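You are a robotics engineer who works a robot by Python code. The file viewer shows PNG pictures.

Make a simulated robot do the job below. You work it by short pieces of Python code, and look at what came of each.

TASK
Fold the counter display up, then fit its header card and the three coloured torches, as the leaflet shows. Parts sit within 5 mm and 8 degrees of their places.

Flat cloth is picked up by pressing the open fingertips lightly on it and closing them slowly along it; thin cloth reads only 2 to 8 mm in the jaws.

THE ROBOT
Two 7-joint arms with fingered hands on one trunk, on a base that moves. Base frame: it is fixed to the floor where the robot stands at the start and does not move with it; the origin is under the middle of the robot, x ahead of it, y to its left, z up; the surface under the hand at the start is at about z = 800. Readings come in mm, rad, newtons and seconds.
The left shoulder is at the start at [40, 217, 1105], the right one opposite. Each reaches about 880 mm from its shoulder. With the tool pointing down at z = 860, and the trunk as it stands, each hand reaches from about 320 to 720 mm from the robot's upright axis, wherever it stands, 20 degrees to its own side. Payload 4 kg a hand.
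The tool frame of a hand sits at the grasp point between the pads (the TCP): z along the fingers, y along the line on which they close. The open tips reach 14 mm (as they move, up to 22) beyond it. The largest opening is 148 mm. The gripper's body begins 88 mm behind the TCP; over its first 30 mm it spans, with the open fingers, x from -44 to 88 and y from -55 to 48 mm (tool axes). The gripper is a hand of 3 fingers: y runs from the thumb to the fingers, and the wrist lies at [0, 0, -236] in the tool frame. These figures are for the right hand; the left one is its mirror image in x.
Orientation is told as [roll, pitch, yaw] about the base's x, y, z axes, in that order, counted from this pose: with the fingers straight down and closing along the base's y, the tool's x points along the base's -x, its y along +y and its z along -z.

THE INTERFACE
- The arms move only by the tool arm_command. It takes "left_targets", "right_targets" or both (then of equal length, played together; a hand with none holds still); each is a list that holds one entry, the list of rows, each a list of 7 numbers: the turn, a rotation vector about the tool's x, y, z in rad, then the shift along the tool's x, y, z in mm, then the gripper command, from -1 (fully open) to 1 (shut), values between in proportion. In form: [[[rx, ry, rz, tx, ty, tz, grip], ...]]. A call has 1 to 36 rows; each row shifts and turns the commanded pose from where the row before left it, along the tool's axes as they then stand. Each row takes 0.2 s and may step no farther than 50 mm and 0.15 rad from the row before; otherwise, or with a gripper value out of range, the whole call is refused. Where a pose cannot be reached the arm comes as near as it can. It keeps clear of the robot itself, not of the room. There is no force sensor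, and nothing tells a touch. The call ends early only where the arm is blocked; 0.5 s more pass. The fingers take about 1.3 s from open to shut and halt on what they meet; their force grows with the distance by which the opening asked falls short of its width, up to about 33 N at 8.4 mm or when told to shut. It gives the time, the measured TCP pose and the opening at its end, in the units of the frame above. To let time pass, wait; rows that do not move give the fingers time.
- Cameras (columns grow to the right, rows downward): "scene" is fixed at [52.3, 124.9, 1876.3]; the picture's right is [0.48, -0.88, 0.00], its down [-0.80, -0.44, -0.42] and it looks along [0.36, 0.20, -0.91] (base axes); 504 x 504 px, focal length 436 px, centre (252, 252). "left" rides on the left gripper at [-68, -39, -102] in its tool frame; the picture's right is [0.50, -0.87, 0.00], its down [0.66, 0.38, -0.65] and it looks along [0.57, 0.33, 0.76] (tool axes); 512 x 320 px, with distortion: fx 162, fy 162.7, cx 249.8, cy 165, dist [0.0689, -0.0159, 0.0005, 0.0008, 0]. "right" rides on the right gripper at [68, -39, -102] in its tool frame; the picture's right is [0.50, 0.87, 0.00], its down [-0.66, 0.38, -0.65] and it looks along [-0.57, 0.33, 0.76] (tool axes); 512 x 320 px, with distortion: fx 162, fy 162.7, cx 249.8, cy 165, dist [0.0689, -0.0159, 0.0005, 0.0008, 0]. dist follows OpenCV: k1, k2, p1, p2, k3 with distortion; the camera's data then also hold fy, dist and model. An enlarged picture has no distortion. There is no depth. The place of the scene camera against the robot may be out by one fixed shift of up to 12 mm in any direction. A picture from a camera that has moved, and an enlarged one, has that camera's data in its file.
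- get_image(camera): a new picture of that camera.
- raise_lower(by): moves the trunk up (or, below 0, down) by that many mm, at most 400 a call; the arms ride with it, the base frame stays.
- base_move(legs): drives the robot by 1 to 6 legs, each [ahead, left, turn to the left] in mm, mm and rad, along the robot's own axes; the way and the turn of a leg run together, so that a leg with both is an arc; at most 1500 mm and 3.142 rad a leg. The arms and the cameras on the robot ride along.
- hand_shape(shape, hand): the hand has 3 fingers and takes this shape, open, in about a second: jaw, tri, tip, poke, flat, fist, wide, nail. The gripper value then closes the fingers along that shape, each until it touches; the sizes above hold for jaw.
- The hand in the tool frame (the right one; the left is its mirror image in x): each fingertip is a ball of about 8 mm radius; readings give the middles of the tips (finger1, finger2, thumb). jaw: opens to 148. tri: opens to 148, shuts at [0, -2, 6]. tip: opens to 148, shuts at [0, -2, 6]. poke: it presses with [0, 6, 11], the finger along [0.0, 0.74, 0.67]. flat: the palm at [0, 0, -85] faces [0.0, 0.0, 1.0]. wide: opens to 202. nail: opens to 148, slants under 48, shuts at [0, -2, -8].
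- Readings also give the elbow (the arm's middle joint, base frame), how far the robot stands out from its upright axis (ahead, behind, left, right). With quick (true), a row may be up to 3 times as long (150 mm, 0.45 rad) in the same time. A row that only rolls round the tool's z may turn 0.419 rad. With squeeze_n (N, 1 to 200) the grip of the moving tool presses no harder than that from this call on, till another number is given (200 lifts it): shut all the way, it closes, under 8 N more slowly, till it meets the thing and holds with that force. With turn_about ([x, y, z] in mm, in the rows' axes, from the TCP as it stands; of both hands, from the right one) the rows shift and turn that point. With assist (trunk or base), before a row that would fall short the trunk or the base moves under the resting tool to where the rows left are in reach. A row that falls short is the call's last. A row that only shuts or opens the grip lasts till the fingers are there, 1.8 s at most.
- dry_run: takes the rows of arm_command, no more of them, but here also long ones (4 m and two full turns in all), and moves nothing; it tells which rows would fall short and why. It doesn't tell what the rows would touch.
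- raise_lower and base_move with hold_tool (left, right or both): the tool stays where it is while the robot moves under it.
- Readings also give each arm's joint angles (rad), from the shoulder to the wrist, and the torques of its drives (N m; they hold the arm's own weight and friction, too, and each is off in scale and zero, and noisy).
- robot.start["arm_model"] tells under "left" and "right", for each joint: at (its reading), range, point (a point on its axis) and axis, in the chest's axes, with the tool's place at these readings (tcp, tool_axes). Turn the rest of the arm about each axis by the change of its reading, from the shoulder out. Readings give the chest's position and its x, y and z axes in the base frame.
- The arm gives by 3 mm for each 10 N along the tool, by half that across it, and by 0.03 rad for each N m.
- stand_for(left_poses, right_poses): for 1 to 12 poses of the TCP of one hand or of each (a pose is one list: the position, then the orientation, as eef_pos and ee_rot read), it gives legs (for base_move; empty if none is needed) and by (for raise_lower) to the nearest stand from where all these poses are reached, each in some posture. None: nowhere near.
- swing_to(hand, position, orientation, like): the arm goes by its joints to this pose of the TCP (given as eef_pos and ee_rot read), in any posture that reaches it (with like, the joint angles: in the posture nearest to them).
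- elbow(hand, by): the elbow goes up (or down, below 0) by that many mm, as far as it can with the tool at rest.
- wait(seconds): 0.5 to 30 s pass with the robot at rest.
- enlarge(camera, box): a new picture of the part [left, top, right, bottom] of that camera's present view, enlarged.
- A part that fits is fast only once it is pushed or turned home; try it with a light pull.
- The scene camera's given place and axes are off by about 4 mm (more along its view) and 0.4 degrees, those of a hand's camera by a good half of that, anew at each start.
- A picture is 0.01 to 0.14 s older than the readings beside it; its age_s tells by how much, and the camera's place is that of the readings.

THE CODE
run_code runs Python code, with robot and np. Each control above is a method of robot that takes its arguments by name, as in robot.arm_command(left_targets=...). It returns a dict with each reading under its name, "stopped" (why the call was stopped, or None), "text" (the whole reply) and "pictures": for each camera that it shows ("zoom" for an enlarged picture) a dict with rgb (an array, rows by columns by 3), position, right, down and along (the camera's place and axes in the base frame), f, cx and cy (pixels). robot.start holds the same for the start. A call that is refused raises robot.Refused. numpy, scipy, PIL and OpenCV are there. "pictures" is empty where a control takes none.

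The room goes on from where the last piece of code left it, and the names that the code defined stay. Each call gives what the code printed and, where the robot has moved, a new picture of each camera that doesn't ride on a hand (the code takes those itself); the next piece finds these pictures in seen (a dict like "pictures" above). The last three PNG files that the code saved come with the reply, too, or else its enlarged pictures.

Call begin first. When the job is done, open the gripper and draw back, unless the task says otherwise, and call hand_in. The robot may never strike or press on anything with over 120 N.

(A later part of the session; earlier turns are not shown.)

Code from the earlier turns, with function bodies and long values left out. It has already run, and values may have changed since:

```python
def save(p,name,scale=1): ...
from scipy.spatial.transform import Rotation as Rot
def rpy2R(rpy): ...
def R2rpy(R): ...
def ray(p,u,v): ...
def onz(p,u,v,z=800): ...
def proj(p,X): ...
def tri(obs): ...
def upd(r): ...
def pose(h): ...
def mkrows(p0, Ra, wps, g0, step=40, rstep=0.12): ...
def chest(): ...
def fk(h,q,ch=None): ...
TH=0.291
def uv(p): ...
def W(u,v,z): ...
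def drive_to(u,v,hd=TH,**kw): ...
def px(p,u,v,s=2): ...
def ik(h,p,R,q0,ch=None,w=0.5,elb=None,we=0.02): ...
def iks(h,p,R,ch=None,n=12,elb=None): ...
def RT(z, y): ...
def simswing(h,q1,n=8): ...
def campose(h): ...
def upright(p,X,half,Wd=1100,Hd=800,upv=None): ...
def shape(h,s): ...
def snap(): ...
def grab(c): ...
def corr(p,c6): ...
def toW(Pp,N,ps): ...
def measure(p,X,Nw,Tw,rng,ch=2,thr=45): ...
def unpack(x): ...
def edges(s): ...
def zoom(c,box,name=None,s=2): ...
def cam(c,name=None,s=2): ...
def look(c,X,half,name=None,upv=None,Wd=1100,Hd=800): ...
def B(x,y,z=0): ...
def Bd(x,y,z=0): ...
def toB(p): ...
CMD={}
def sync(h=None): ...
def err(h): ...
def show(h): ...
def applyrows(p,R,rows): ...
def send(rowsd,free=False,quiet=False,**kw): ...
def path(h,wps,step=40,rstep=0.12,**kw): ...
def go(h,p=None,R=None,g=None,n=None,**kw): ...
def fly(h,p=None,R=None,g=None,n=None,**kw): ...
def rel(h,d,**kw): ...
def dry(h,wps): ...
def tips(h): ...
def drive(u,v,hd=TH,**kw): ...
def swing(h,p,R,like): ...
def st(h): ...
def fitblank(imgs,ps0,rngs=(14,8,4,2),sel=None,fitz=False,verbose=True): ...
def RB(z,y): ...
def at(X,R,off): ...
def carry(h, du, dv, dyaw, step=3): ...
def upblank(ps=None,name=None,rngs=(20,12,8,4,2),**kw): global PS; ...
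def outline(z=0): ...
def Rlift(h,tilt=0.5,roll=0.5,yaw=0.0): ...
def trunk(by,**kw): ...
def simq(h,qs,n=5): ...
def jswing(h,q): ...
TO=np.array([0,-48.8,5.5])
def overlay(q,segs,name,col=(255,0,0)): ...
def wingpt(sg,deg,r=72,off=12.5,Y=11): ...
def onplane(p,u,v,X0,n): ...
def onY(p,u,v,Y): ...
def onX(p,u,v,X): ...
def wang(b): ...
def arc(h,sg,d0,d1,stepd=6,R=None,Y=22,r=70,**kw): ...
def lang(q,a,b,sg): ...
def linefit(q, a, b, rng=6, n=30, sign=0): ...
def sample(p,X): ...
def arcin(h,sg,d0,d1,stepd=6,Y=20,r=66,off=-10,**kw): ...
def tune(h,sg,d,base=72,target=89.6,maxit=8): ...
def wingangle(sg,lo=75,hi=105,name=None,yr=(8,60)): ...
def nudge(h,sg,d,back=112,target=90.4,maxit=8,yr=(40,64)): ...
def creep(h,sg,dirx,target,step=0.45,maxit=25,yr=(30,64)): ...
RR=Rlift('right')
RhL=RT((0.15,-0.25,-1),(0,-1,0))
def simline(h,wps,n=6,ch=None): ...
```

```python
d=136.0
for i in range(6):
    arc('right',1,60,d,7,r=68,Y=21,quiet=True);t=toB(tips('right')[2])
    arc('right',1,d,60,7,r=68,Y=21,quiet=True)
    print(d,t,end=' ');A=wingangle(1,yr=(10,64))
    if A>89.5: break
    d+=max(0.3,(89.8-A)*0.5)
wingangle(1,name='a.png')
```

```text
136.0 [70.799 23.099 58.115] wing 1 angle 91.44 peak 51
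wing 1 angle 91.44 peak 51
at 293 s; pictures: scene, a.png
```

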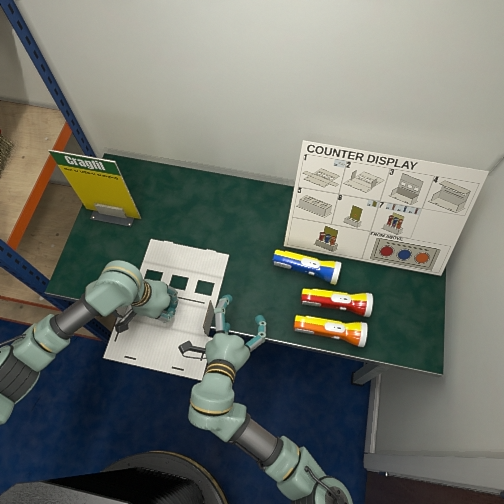

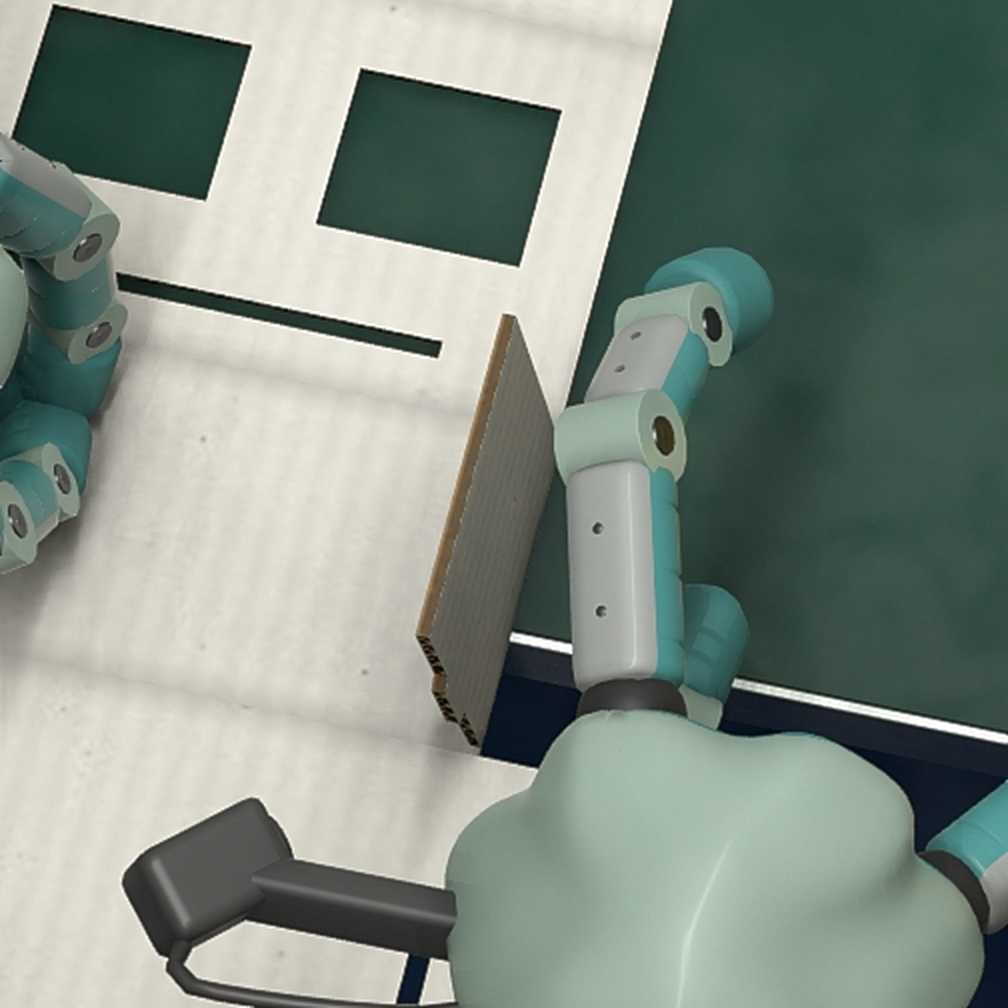

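```python
path('right',[(at(B(155,-25,62),RR,TO),RR),(at(B(88,-25,70),RR,TO),RR),(at(wingpt(1,103,Y=12,r=74,off=-10),RR,TO),RR)],step=20,quiet=True)
go('right',at(wingpt(1,93,Y=12,r=74,off=-10),RR,TO),step=4,quiet=True)
print(toB(tips('right')[2]))
creep('right',1,1,90.35,step=0.4,yr=(40,64))
rel('right',Bd(-15,0),step=5,quiet=True)
wingangle(1,name='a.png',yr=(40,64))
```

```text
[96.235 12.767 74.04 ]
wing 1 angle 91.43 peak 51
wing 1 angle 91.43 peak 51
wing 1 angle 91.42 peak 51
wing 1 angle 91.43 peak 50
wing 1 angle 91.40 peak 50
wing 1 angle 90.67 peak 51
wing 1 angle 90.15 peak 51
[99.872 13.931 73.84 ]
wing 1 angle 89.97 peak 51
at 301 s; pictures: scene, a.png
```

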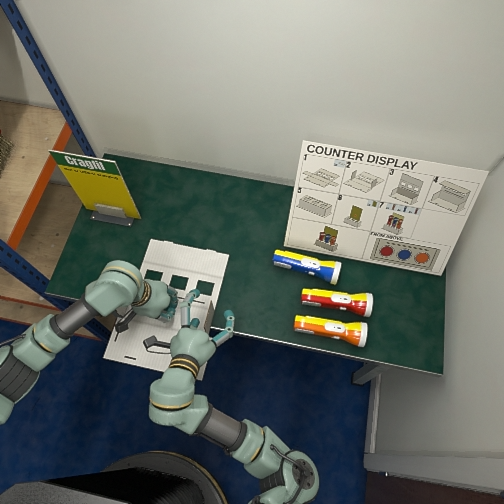

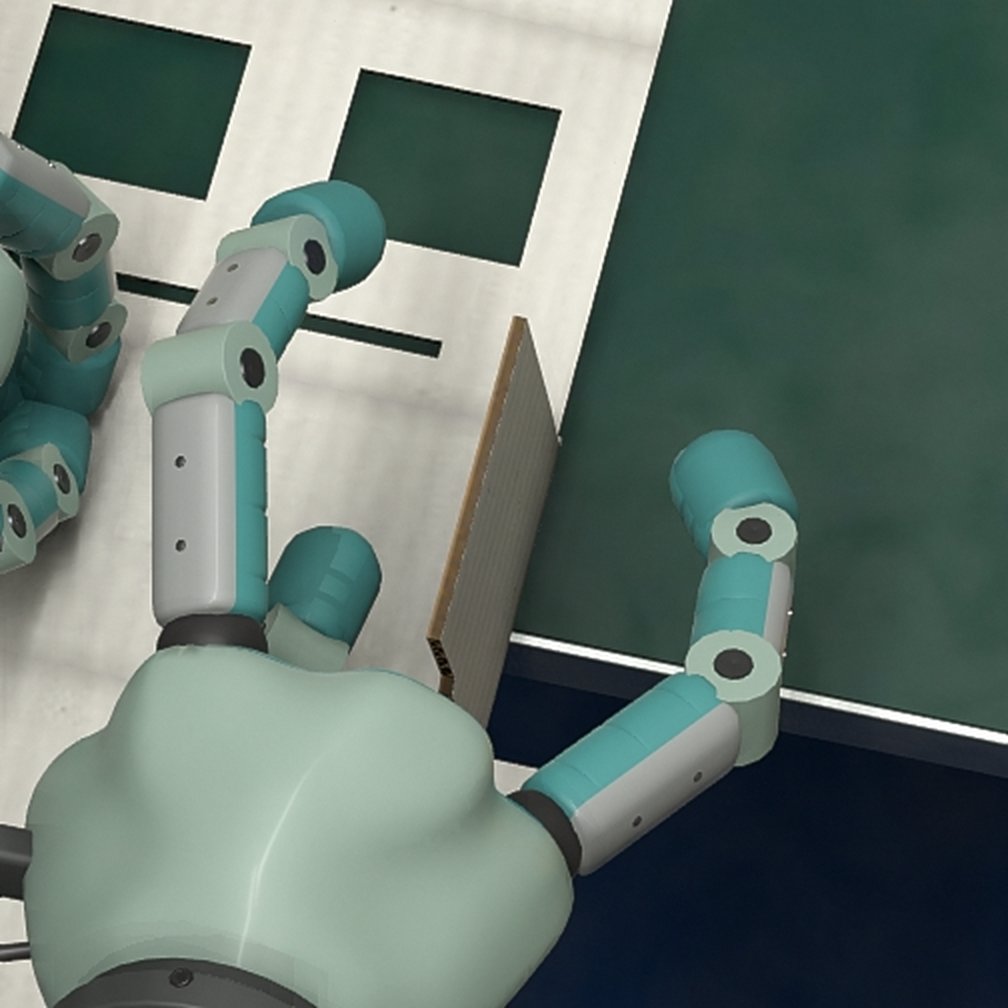

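```python
path('right',[(CMD['right'][0]+Bd(0,-50,10),None),(CMD['right'][0]+Bd(60,-90,70),None)],free=True)
rel('left',[0,0,8],step=2,quiet=True)
rel('left',Bd(0,0,150),free=True,step=25)
fly('left',W(230,590,1020),RT((0.35,-0.25,-1),(0,-1,0)),g=-1)
z=upblank(sel=lambda P:(P[:,1]>70),rngs=(6,3,2))
wingangle(-1);wingangle(1)
Rp=RT((0,0,-1),(1,0,0)); FO=np.array([0,41,6])
simline('right',[(at(B(30,-130,120),Rp,FO),Rp),(at(B(0,-130,0),Rp,FO),Rp),(at(B(0,30,7),Rp,FO),Rp)])
```

```text
right uvz [250.7 211.2 985.3] B [169.9 -58.1 183.8] err [ 3.8 -2.7  0.2] [0.001 0.002 0.003] open 81.8 q [ 0.74  0.51 -0.73  2.51  1.1  -2.48  2.37] elb [ 20.   4. 917.]
left uvz [357.2 379.9 972. ] B [ -0.1  46.1 170.5] err [-0.8 -0.6 -1. ] [ 0.003  0.001 -0.   ] open 0.0 q [ 1.37  0.12 -0.94  1.2   1.93 -2.19  0.1 ] elb [ 139.  617. 1092.]
left uvz [ 230.7  588.2 1020.3] B [-206.8  -83.1  218.8] err [ 0.7 -1.8  0.3] [0.002 0.006 0.003] open 147.1 q [ 1.29  0.83 -0.84  2.08  2.22 -2.21  0.29] elb [  37.  850. 1093.]
blank [311.  380.4 801.5] yaw-TH -0.0124 n 52 med 0.12
vs guess [-0. -0.  0.] 0.0006
wing -1 angle 90.71 peak 48
wing 1 angle 90.01 peak 53
[ 1.33  0.28 -1.22  1.99  2.44 -2.49  2.63] res 0.0 elb [ 131.   89. 1070.]
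[ 0.98  0.18 -1.17  1.87  2.09 -2.57  2.51] res 0.0 elb [ 88. 123. 951.]
[ 1.02 -0.05 -0.78  1.16  1.67 -2.53  1.8 ] res 0.0 elb [ 99. 202. 972.]
at 308 s; pictures: scene, 452_zoom.png, 453_zoom.png, 454_zoom.png
```

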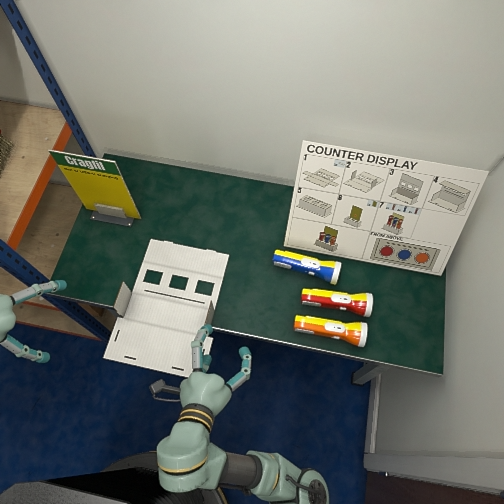

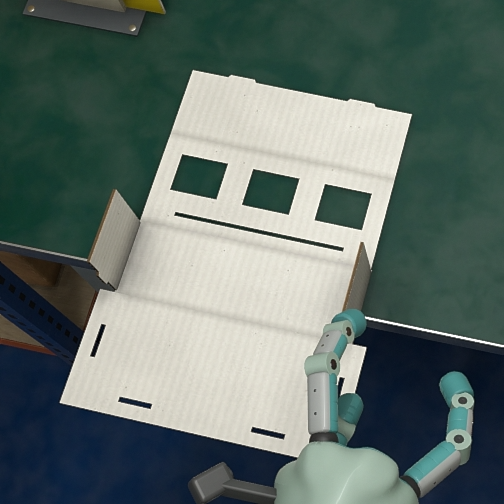

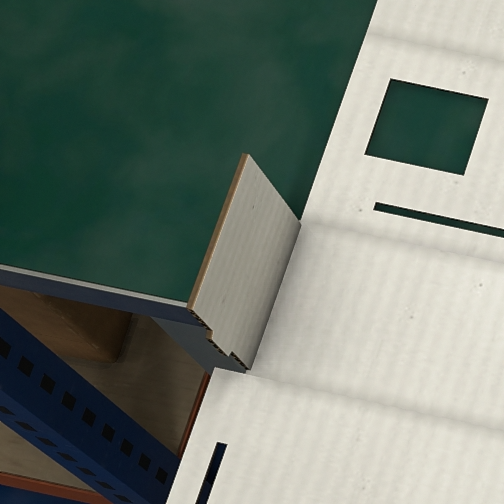

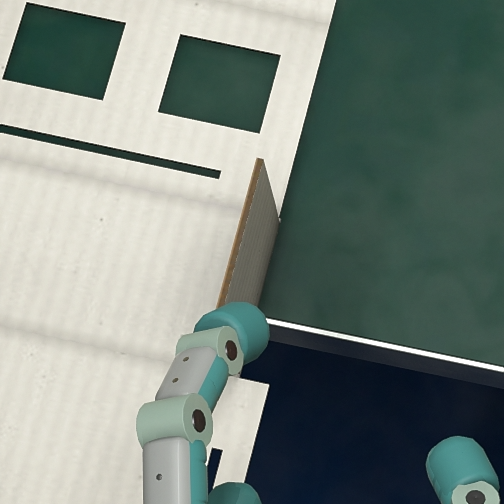

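```python
Rp=RT((0.2,0,-1),(1,0,0)); FO=np.array([0,38,6])
fly('right',W(200,290,1000),RT((0.5,0,-1),(1,-0.2,0)),g=-0.85)
fly('right',at(W(180,380,900),Rp,FO),Rp)
fly('right',at(W(180,380,800),Rp,FO),Rp,step=25)
print([np.round(toB(t),1) for t in tips('right')])
go('right',at(W(191,380,799.5),Rp,FO),step=5)
print([np.round(toB(t),1) for t in tips('right')])
q=look('left',B(0,-105,0),100,'a.png')
cam('right','r.png')
```

```text
right uvz [201.2 291.2 999.8] B [  90.5 -108.7  198.3] err [ 1.2  1.2 -0.2] [-0.002 -0.005 -0.004] open 136.6 q [ 1.55  0.47 -1.25  2.23  2.21 -2.44  2.8 ] elb [ 118.   22. 1139.]
right uvz [143.7 382.  898.2] B [   0.4 -167.3   96.7] err [ 2.2  2.  -0.2] [-0.001  0.004  0.003] open 136.6 q [ 1.42  0.23 -1.41  2.09  2.13 -2.26  2.62] elb [ 137.  109. 1084.]
right uvz [141.3 379.4 799.7] B [   3.1 -169.7   -1.8] err [-0.3 -0.6  1.3] [-0.003 -0.003  0.001] open 136.6 q [ 1.13  0.25 -1.45  2.05  1.79 -2.26  2.5 ] elb [107. 102. 988.]
[array([ -63.6, -132. ,   -1.2]), array([  68.6, -131.3,    0.2]), array([   4.1, -244.4,  -22.2])]
right uvz [151.6 379.3 797. ] B [   3.1 -159.4   -4.5] err [-1.  -0.7 -0.9] [-0.002 -0.002  0.   ] open 136.6 q [ 1.1   0.25 -1.41  2.01  1.78 -2.27  2.46] elb [104. 104. 983.]
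[array([ -63.6, -121.7,   -3.9]), array([  68.6, -121. ,   -2.5]), array([   4.2, -234.1,  -24.9])]
at 314 s; pictures: scene, a.png, r.png
```

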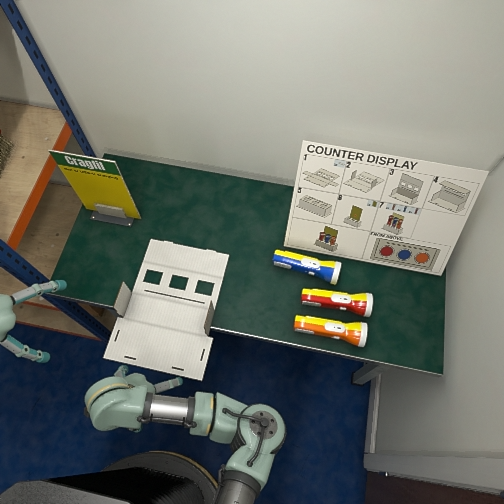

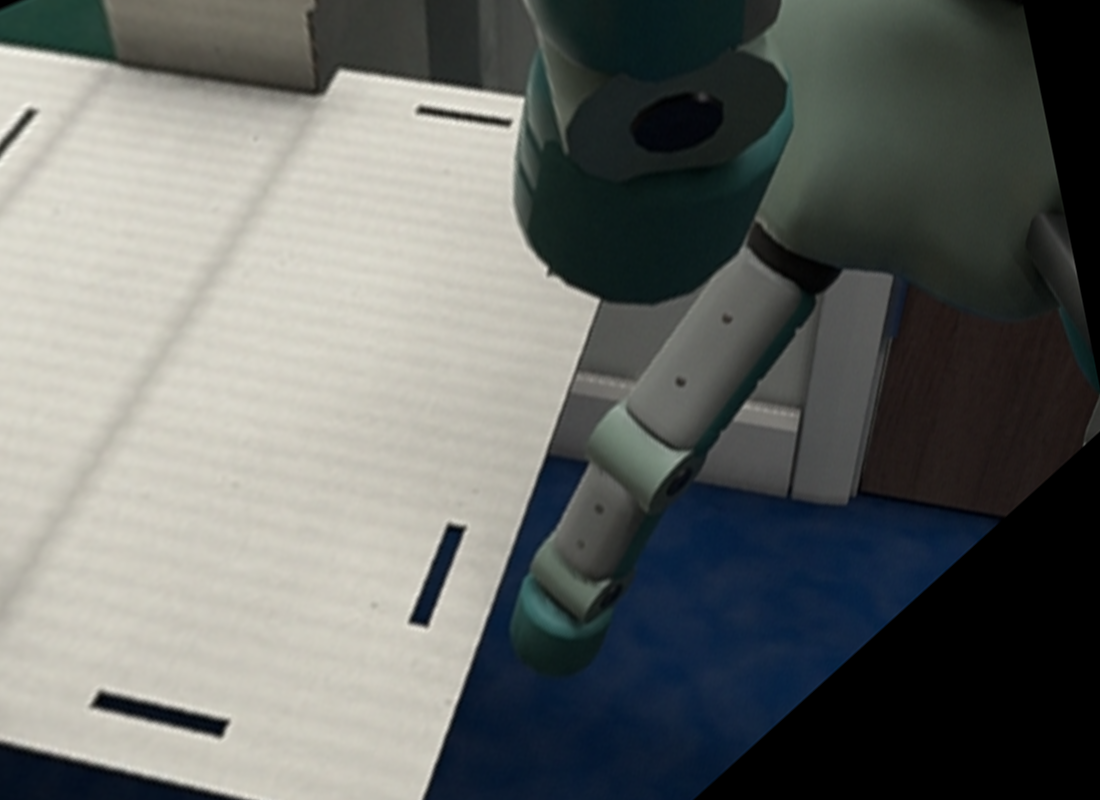

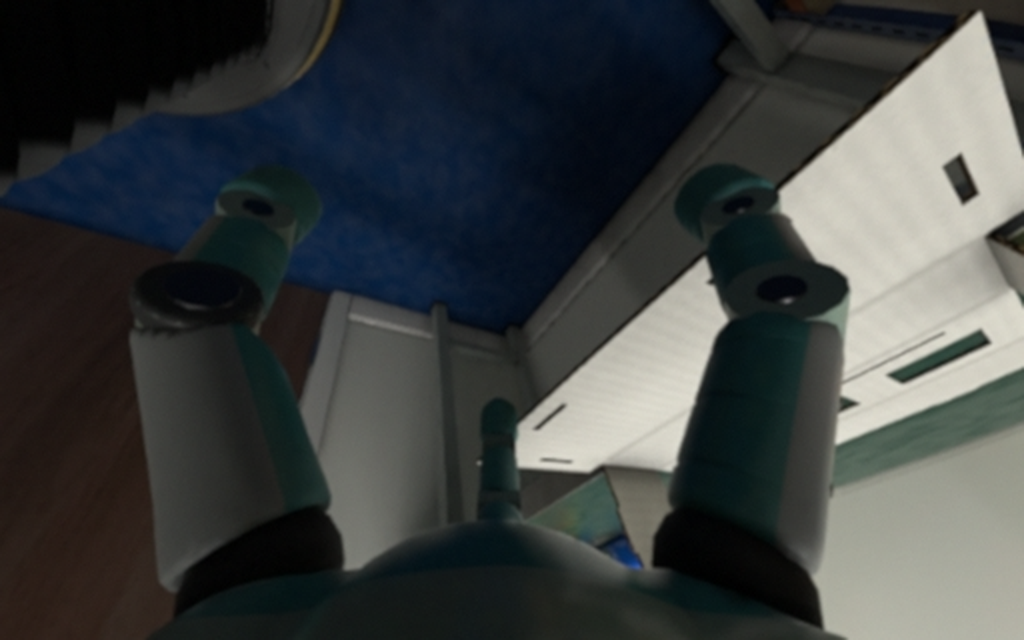

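```python
go('right',at(W(255,380,800.5),Rp,FO),step=4)
z=upblank([*W(255+10+105.7,380.4,801.5),TH],sel=lambda P:(P[:,1]>70),name='a.png')
print([np.round(toB(t),1) for t in tips('right')])
```

```text
right uvz [216.9 378.9 798.2] B [  2.7 -94.1  -3.3] err [ 0.4 -1.1 -0.7] [-0.002  0.     0.   ] open 136.6 q [ 1.09  0.22 -1.3   1.79  1.72 -2.22  2.2 ] elb [104. 112. 976.]
blank [366.9 380.3 801.5] yaw-TH -0.0052 n 52 med 0.09
vs guess [ 0.1 -3.8  0. ] -0.0052
[array([ -64.3, -111.8,   -2.7]), array([  67.9, -112. ,   -1.4]), array([   2.7, -224.7,  -23.5])]
at 318 s; pictures: scene, a.png
```

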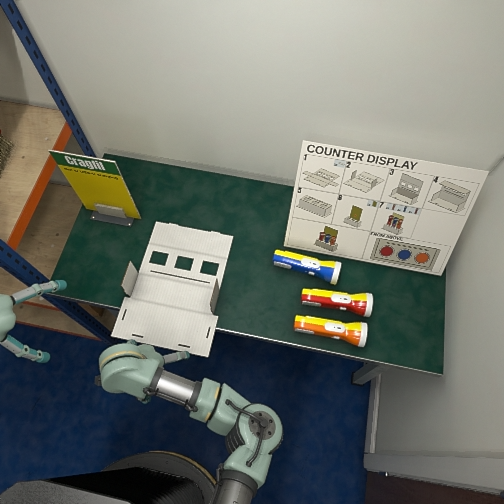

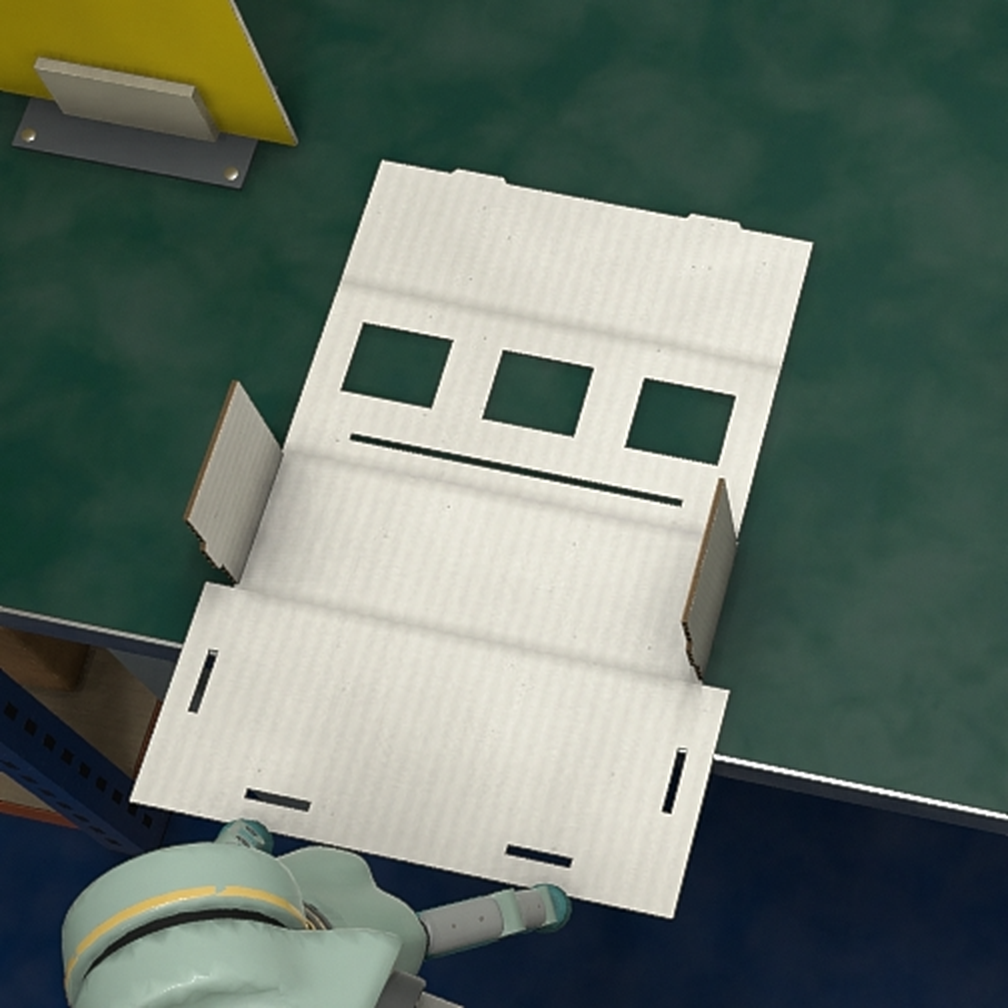

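```python
go('right',at(W(321,380,801),Rp,FO),step=4)
rel('right',Bd(0,-6),quiet=True)
go('right',at(W(315,380,801.5+8.3),Rp,FO),step=4)
print([np.round(toB(t),1) for t in tips('right')])
go('right',at(W(345,380,801.5+7.3),Rp,FO),step=3);st('right')
z=upblank([*W(345+5+105.7,380.4,801.5),TH],sel=lambda P:(P[:,1]>70),name='a.png',rngs=(30,20,12,6,3,2))
print([np.round(toB(t),1) for t in tips('right')])
```

```text
right uvz [282.2 378.3 799. ] B [  2.4 -84.7  -2.5] err [-0.3 -1.7 -0.4] [-0.002 -0.002  0.   ] open 136.6 q [ 1.09  0.17 -1.19  1.52  1.62 -2.15  1.92] elb [107. 130. 980.]
right uvz [275.2 379.4 808.7] B [  1.4 -91.7   7.2] err [-1.3 -0.6  0.5] [-0.002 -0.002  0.   ] open 136.6 q [ 1.11  0.18 -1.2   1.56  1.66 -2.17  1.96] elb [113. 125. 988.]
[array([-65.1, -53.5,   7.9]), array([ 67.1, -53.7,   9.2]), array([   1.9, -166.4,  -13.1])]
right uvz [306.4 379.9 808.7] B [  0.7 -60.6   7.2] err [-0.2 -0.1  1.5] [ 0.002 -0.002  0.001] open 136.5 q [ 1.12  0.14 -1.16  1.42  1.61 -2.12  1.82] elb [115. 141. 994.]
right err [-0.191 -0.131  1.471] [ 0.002 -0.002  0.001] tipz [9.4, 9.7, -13.1] [[66.8, 38.2, 5.6], [-67.1, 38.0, 5.1], [0.0, -77.2, 5.1]] [16.43, -0.26, 6.19, 2.43, -0.26, -0.02, -0.01]
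blank [433.6 379.8 801.5] yaw-TH -0.0032 n 52 med 0.08
vs guess [  0.6 -22.1   0. ] -0.0032
[array([-66.6, -89. ,   9.4]), array([ 67.3, -88.6,   9.7]), array([   0.7, -201.9,  -13.1])]
at 327 s; pictures: scene, a.png
```

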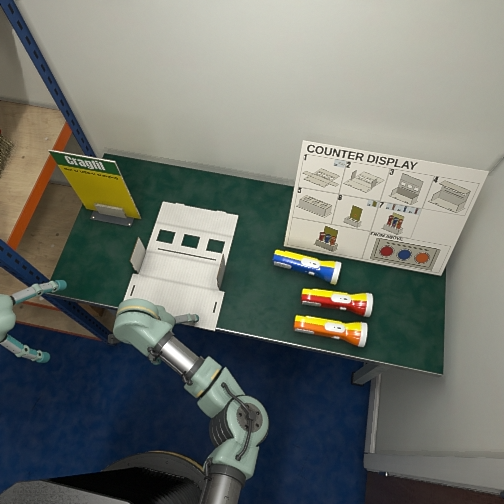

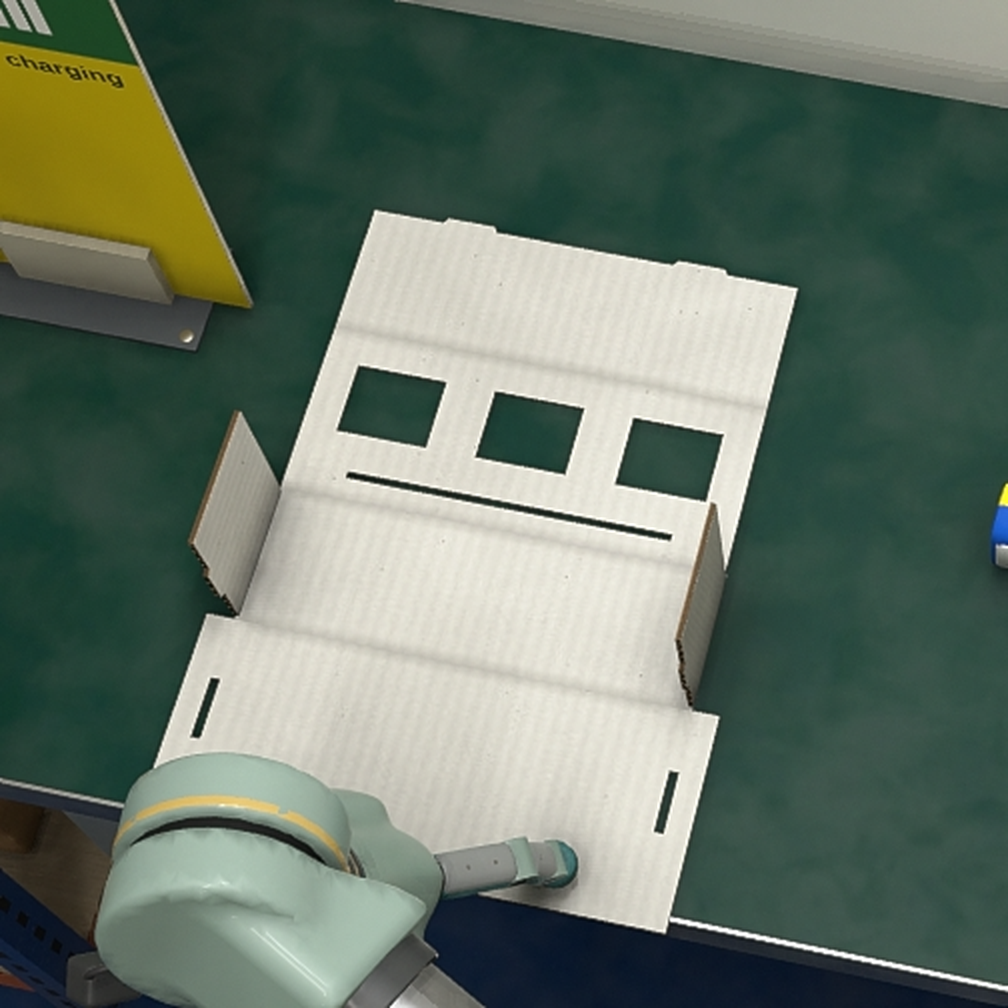

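```python
rel('right',[0,0,8],step=2,quiet=True)
path('right',[(CMD['right'][0]+W(-30,0,60),None),(W(200,170,1000),RT((0.4,0.3,-1),(1,0,0)),-0.1)],free=True)
fly('left',W(200,560,1040))
drive(-110,380)
z=upblank(rngs=(6,3,2),sel=lambda P:np.abs(P[:,0])<126)
wingangle(-1);wingangle(1)
Rb=RT((0.1,0.87,-0.5),(0,0,1))
def backpt(deg,X=105,Y=67.3+8.5,r=70):
    a=np.radians(deg); return B(X,Y*np.cos(a)-r*np.sin(a),-1.4+Y*np.sin(a)+r*np.cos(a))
simline('right',[(at(backpt(0,Y=90)+[0,0,60],Rb,TO),Rb),(at(backpt(0,Y=90),Rb,TO),Rb),(at(backpt(45),Rb,TO),Rb),(at(backpt(90),Rb,TO),Rb)])
RfL=RT((0.55,-0.3,-1),(0,-1,0))
simline('left',[(B(-10,-55,100),RfL),(B(-10,-55,14),RfL)])
print(toB(B(-10,-55,14)+RfL@[-68,-39,-102]))
```

```text
right uvz [ 197.8  169.8 1000.4] B [ 210.8 -235.1  198.9] err [-2.2 -0.2  0.4] [ 0.001 -0.003 -0.002] open 80.5 q [ 1.2   0.92 -0.79  2.25  2.13 -2.08  1.95] elb [   8. -113. 1074.]
left uvz [ 201.6  561.3 1039.4] B [-180.7 -232.5  237.9] err [ 1.6  1.2 -0.6] [0.002 0.001 0.002] open 147.1 q [ 1.42  0.81 -0.93  2.17  2.3  -2.2   0.46] elb [  45.  844. 1118.]
base [-111.587  378.53     0.   ] 0.291 None [543.0, 276.0, 541.0, 571.0]
blank [433.4 379.9 801.5] yaw-TH -0.0033 n 97 med 0.13
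vs guess [-0.  -0.2  0. ] -0.0001
wing -1 angle 90.68 peak 48
wing 1 angle 89.78 peak 53
[ 1.01  0.24 -0.21  1.14  2.07 -2.05 -0.32] res 0.0 elb [248.  77. 975.]
[ 0.93  0.21 -0.17  1.08  1.99 -2.01 -0.47] res 0.0 elb [235.  87. 948.]
[ 0.76  0.35 -0.22  1.6   2.12 -1.99 -0.14] res 0.0 elb [190.  41. 908.]
[ 0.55  0.41 -0.19  1.9   2.11 -1.94 -0.06] res 0.0 elb [133.  21. 867.]
[ 1.05  0.37 -1.06  2.15  1.55 -2.18  0.54] res 0.0 elb [242. 699. 978.]
[ 0.83  0.37 -1.08  2.07  1.23 -1.98  0.31] res 0.0 elb [198. 701. 914.]
[ -73.312 -157.554   58.98 ]
at 334 s; pictures: scene, 477_zoom.png, 478_zoom.png, 479_zoom.png
```

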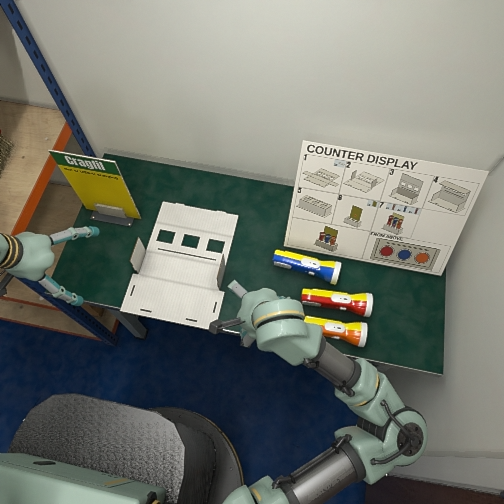

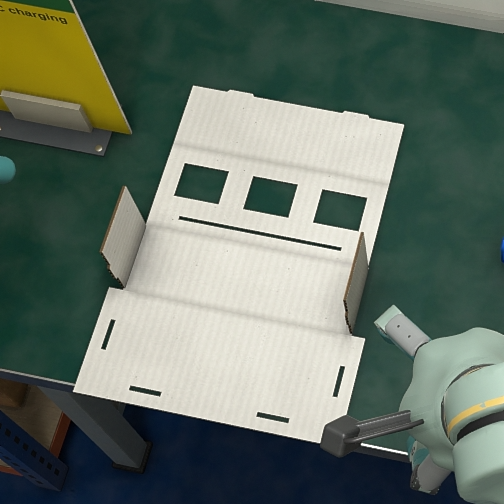

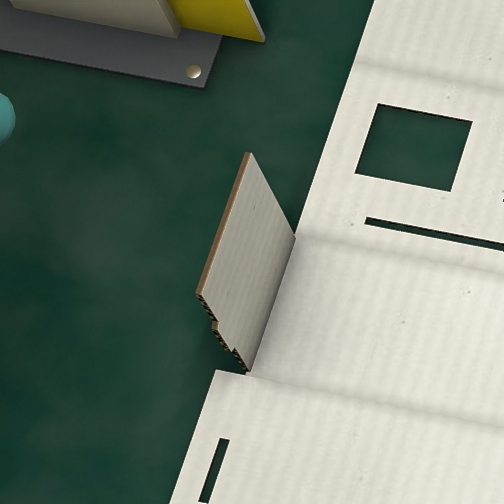

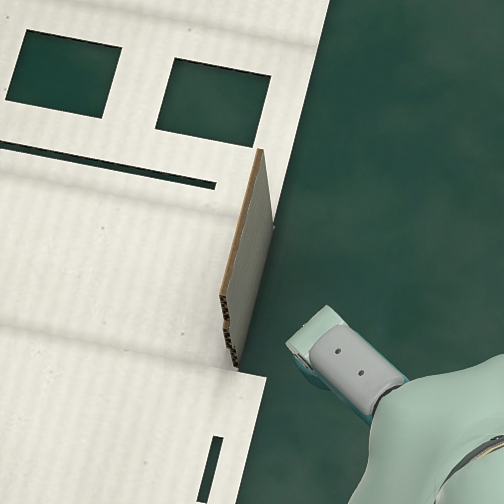

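```python
path('left',[(B(-60,-90,200),RfL,1),(B(0,-58,120),RfL,1)],free=True)
go('left',n=3,quiet=True)
fly('left',B(0,-58,32),step=25)
for dz in (-12,-2.5,-1.5,-1.5,-1.5):
    rel('left',[0,0,dz],quiet=True,step=6);st('left')
fly('right',at(backpt(0,X=190,Y=40)+[0,0,80],Rb,TO),Rb)
fly('right',at(backpt(0,X=150,Y=92)+[0,0,10],Rb,TO),Rb)
fly('right',at(backpt(0,X=104,Y=88),Rb,TO),Rb,step=20)
print([np.round(toB(t),1) for t in tips('right')])
cam('left','l.png');cam('right','r.png')
q=look('scene',B(80,40,60),110,'a.png')
```

```text
left uvz [373.3 380.  921.7] B [  0.1 -60.1 120.2] err [-2.1 -0.1  0.2] [ 0.001  0.003 -0.006] open 53.6 q [ 1.14  0.35 -1.1   2.16  1.64 -2.21  0.63] elb [ 253.  692. 1004.]
left uvz [375.6 381.3 833.9] B [ -1.2 -57.8  32.4] err [0.2 1.2 0.4] [ 0.001  0.002 -0.004] open 0.0 q [ 0.88  0.35 -1.1   2.09  1.29 -2.04  0.38] elb [210. 696. 933.]
left err [-1.456  0.771  0.84 ] [ 0.     0.001 -0.002] tipz [13.5, 18.6, 16.5] [[-5.1, 3.8, 6.9], [5.3, 3.9, 6.8], [0.0, -4.6, 4.1]] [13.43, 0.24, 3.84, 3.65, -0.49, 0.02, -0.01]
left err [-0.009  0.025  0.04 ] [ 0.     0.001 -0.002] tipz [10.2, 15.3, 13.2] [[-5.1, 3.8, 6.9], [5.3, 3.9, 6.8], [0.0, -4.6, 4.1]] [13.49, 0.37, 3.62, 3.81, -0.42, 0.02, -0.02]
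left err [-0.134 -0.042  1.24 ] [ 0.002 -0.001 -0.   ] tipz [9.9, 15.0, 12.9] [[-5.1, 3.8, 6.9], [5.3, 3.9, 6.8], [0.0, -4.6, 4.1]] [12.28, 0.86, 3.12, 3.53, -0.24, 0.1, -0.04]
left err [-0.297  0.111  2.54 ] [-0.001 -0.002 -0.002] tipz [10.7, 14.9, 12.7] [[-4.4, 4.2, 6.3], [5.3, 3.9, 6.8], [0.0, -4.6, 4.1]] [11.37, 1.68, 3.13, 2.2, -0.26, -0.02, -0.12]
left err [-1.217  1.222  3.54 ] [-0.002 -0.002 -0.003] tipz [10.2, 14.4, 12.2] [[-4.4, 4.2, 6.3], [5.3, 3.9, 6.8], [0.0, -4.6, 4.1]] [10.96, 1.51, 2.3, 1.83, -0.22, -0.06, -0.08]
right uvz [473.9 209.1 997.6] B [170.6  41.1 196.1] err [-1.1  0.1  2.4] [-0.002 -0.004  0.   ] open 80.5 q [ 0.93  0.48 -0.21  1.35  2.33 -2.12 -0.2 ] elb [207.  -1. 977.]
right uvz [527.6 247.8 925.7] B [131.7  94.6 124.2] err [ 0.4 -1.   0.5] [ 0.    -0.007  0.003] open 80.5 q [ 0.96  0.28 -0.14  1.01  2.07 -2.09 -0.49] elb [234.  62. 968.]
right uvz [525.8 294.5 917. ] B [ 85.   92.7 115.5] err [ 2.5 -0.4  1.8] [-0.002 -0.006 -0.001] open 80.5 q [ 0.92  0.22 -0.17  1.08  1.98 -2.   -0.48] elb [228.  87. 953.]
[array([ 64. ,  53. , 133.1]), array([ 72.4, 136.4, 133.8]), array([103.7,  90.9,  71.1])]
at 349 s; pictures: scene, l.png, r.png, a.png
```

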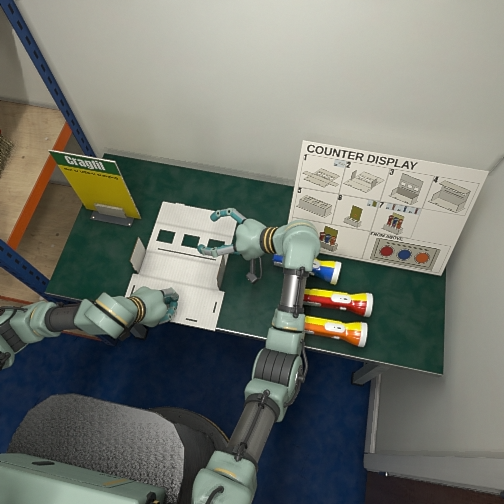

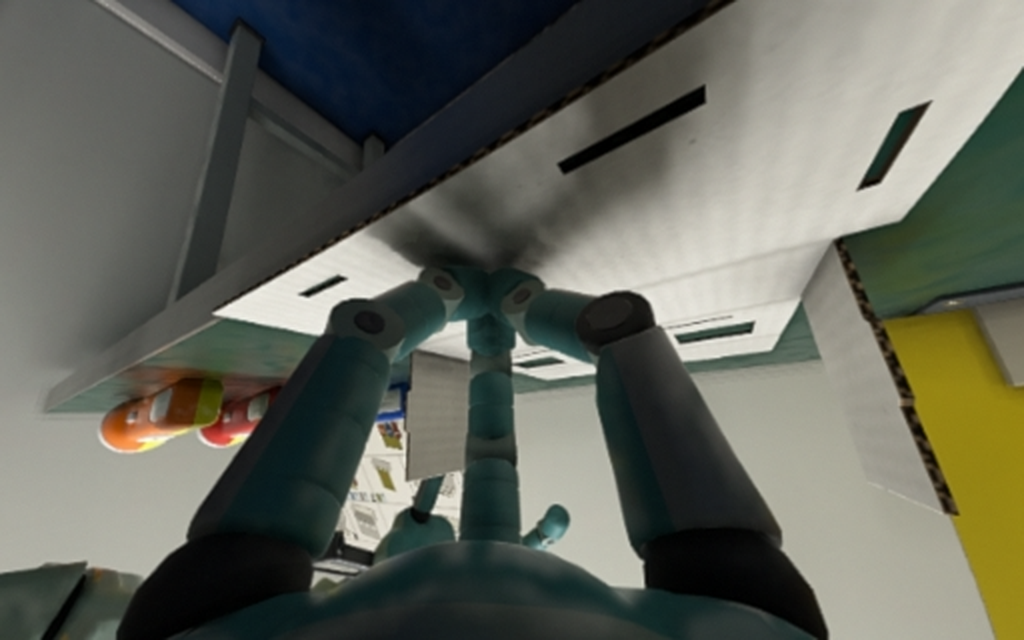

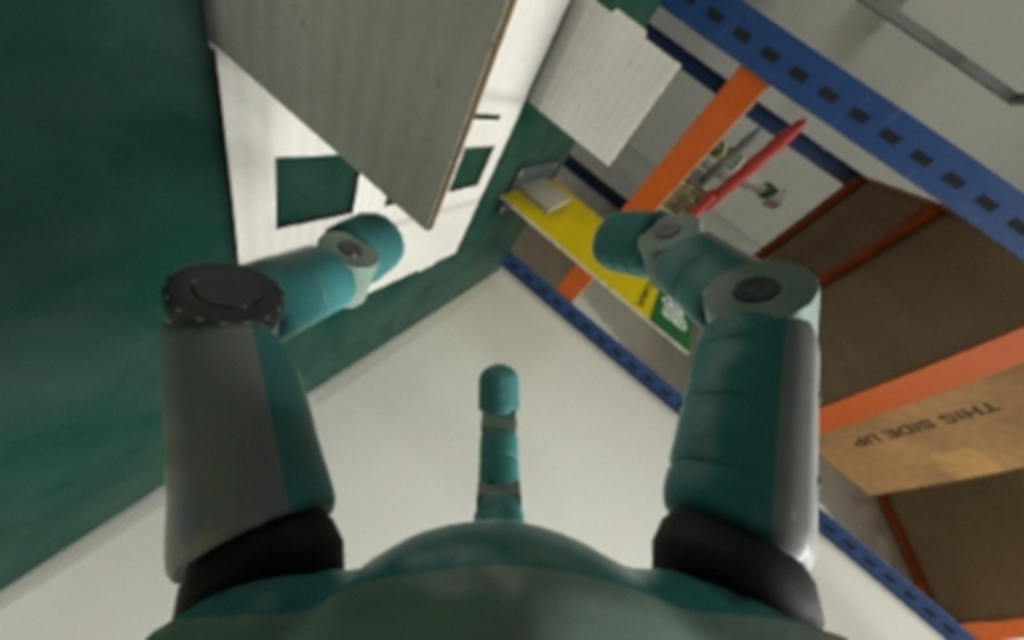

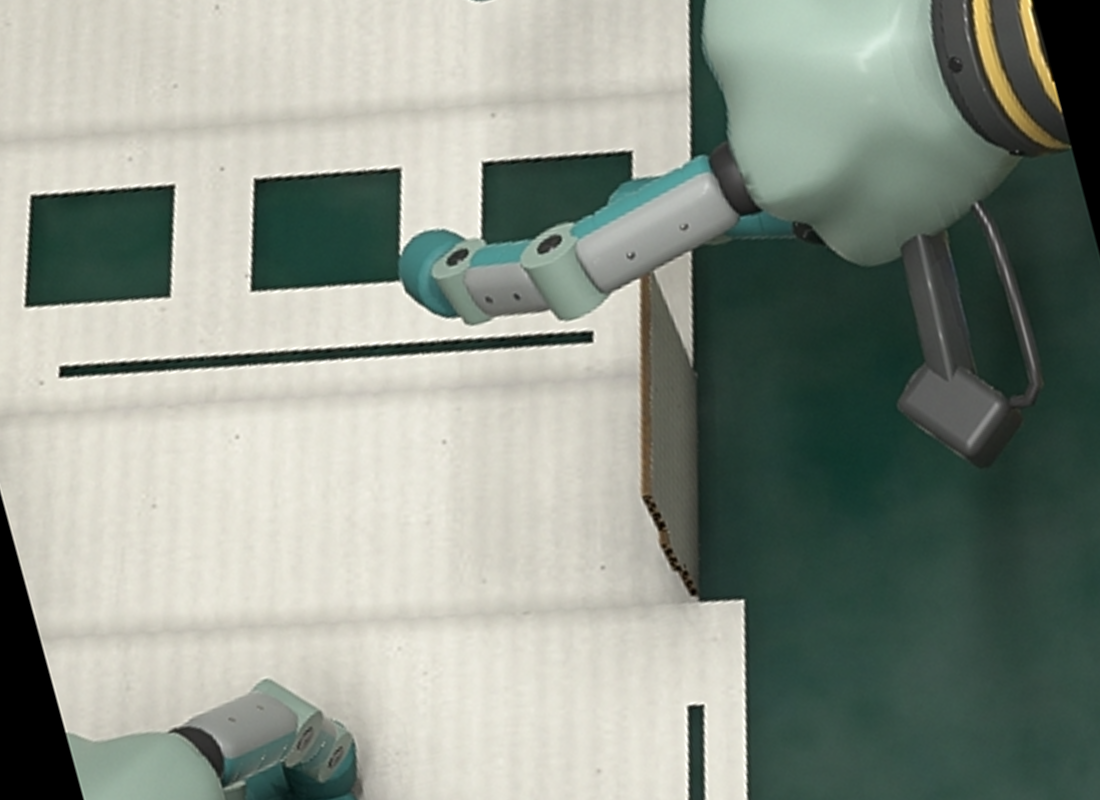

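```python
Rb=RT((0.03,0.94,-0.33),(0,0,1))
fly('right',at(backpt(0,X=104,Y=86),Rb,TO),Rb)
print([np.round(toB(t),1) for t in tips('right')])
path('right',[(at(backpt(0,X=104,Y=80),Rb,TO),Rb)]+[(at(backpt(d,X=104),Rb,TO),Rb) for d in np.arange(0,41,2.5)],step=8)
print([np.round(toB(t),1) for t in tips('right')]);st('left')
cam('left','l.png');cam('right','r.png')
q=look('scene',B(0,40,60),170,'a.png')
```

```text
right uvz [518.6 286.5 917.3] B [ 93.1  85.5 115.8] err [-0.8 -0.1 -0.7] [ 0.003 -0.001 -0.003] open 80.5 q [ 0.93  0.21 -0.1   0.91  2.16 -2.06 -0.64] elb [231.  87. 953.]
[array([ 78.9,  44.2, 136.4]), array([ 80.6, 128.1, 136.8]), array([103.4,  85.3,  68.7])]
right uvz [446.8 287.2 951.4] B [ 92.6  13.7 149.9] err [0.3 0.4 1.1] [ 0.002 -0.001 -0.003] open 79.5 q [ 0.74  0.3  -0.12  1.43  2.26 -2.03 -0.34] elb [185.  57. 907.]
[array([ 78.4, -27.6, 170.5]), array([ 80.1,  56.3, 170.8]), array([102.2,  13.3, 103.6])]
left err [-1.351  1.471  3.44 ] [-0.002  0.    -0.001] tipz [10.1, 14.3, 12.1] [[-4.4, 4.2, 6.3], [5.3, 3.9, 6.8], [0.0, -4.6, 4.1]] [11.04, 1.45, 2.13, 1.94, -0.1, -0.35, -0.03]
at 355 s; pictures: scene, l.png, r.png, a.png
```

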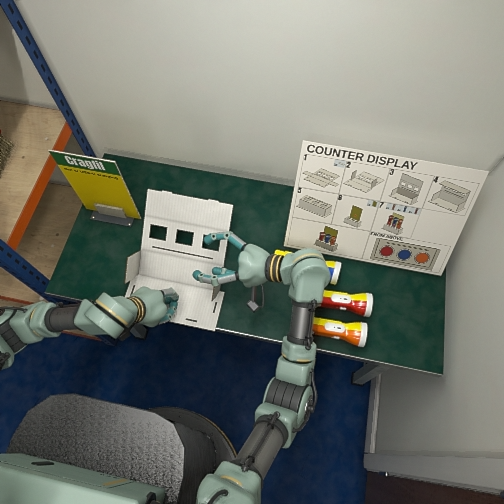

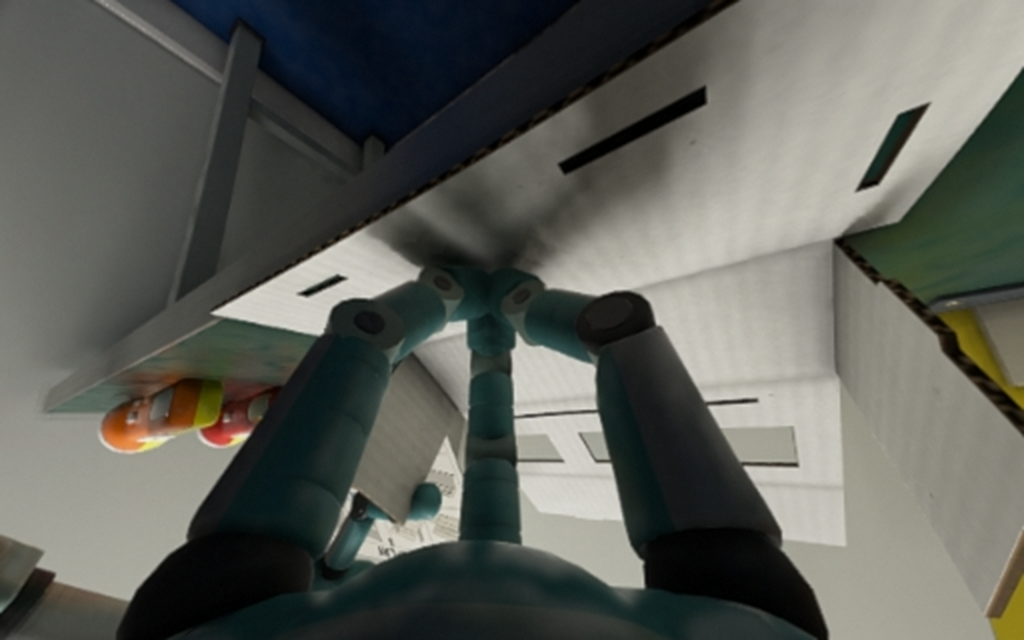

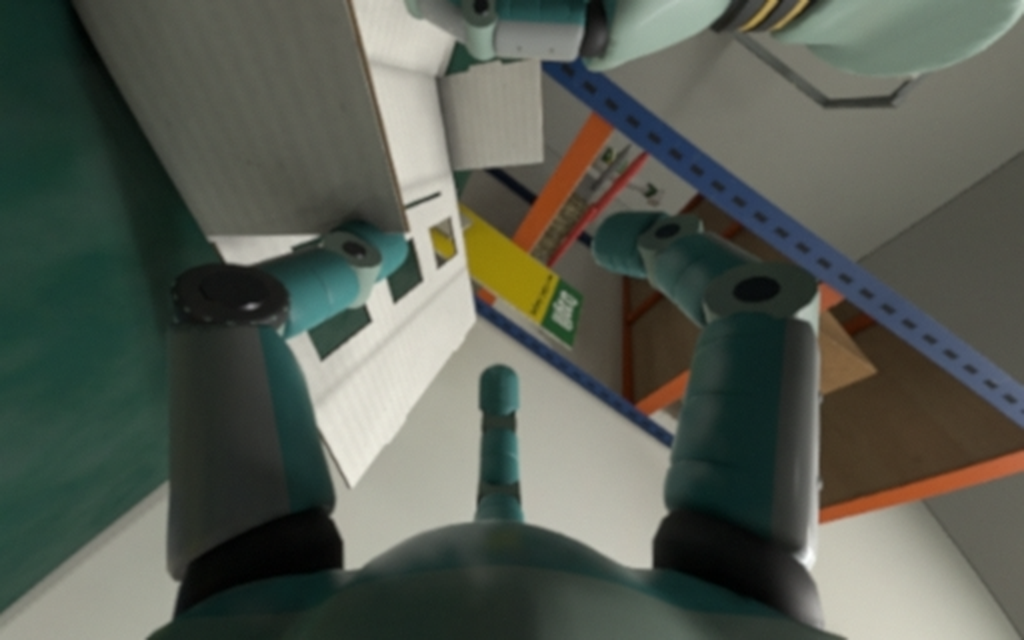

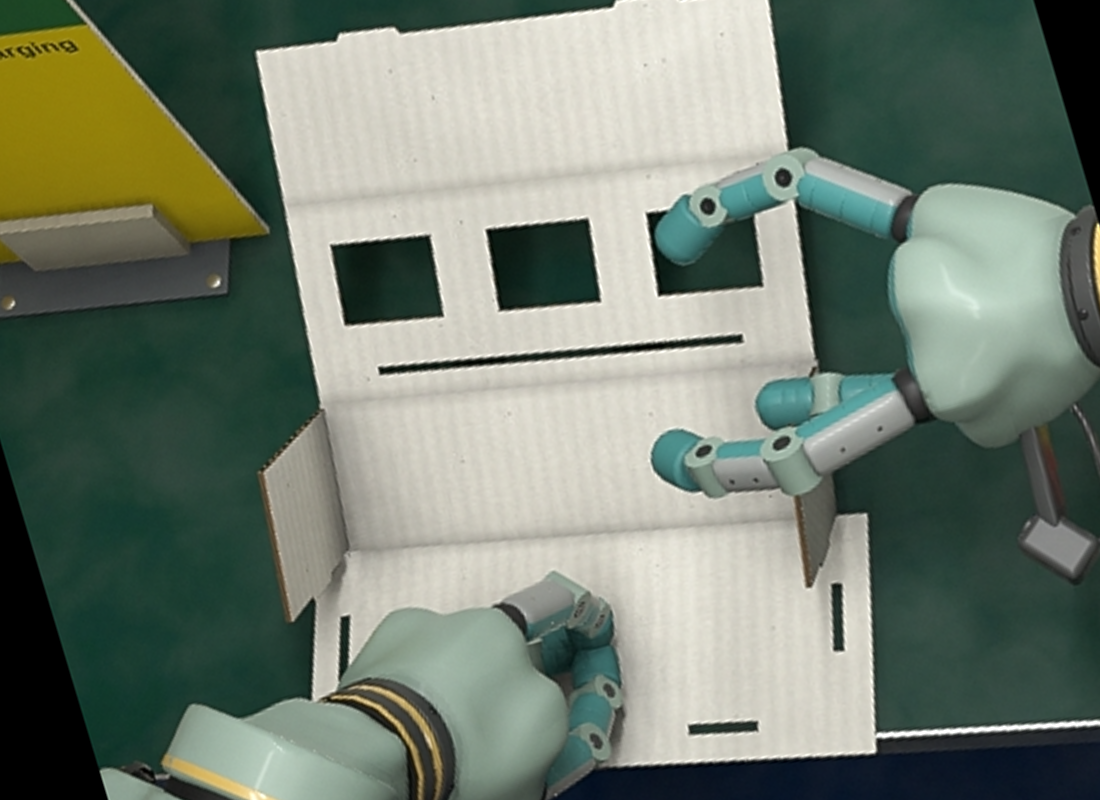

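```python
def Rback(roll): return Rot.from_rotvec(Bd(1,0)*roll).as_matrix()@Rb
print(uv(Rback(0.4)[:,1]))
wps=[]
for d in np.arange(42.5,80.1,2.5):
    k=(d-40)/40;R=Rback(0.4*k);wps.append((at(backpt(d,X=104.5,r=70-6*k),R,TO),R))
path('right',wps,step=8)
print([np.round(toB(t),1) for t in tips('right')]);st('left')
qa=look('left',B(-110,-46,5),35,'a.png')
qb=look('left',B(110,-46,5),35,'b.png')
qc=look('scene',B(110,-46,5),45,'c.png')
```

```text
[-0.358  0.332  0.873]
right uvz [363.7 288.7 934.2] B [ 91.4 -69.4 132.7] err [-1.2  2.1  4.1] [0.004 0.002 0.005] open 79.5 q [ 0.43  0.25  0.07  1.88  2.17 -2.01 -0.56] elb [105.  66. 836.]
[array([  77.5, -115.5,  135.7]), array([ 78.7, -38.3, 168.5]), array([102.2, -51.5,  89.7])]
left err [-1.322  1.566  3.44 ] [-0.004 -0.002 -0.002] tipz [10.1, 14.3, 12.1] [[-4.4, 4.2, 6.3], [5.3, 3.9, 6.8], [0.0, -4.6, 4.1]] [11.12, 1.34, 2.16, 1.8, -0.02, -0.24, -0.05]
at 358 s; pictures: scene, a.png, b.png, c.png
```

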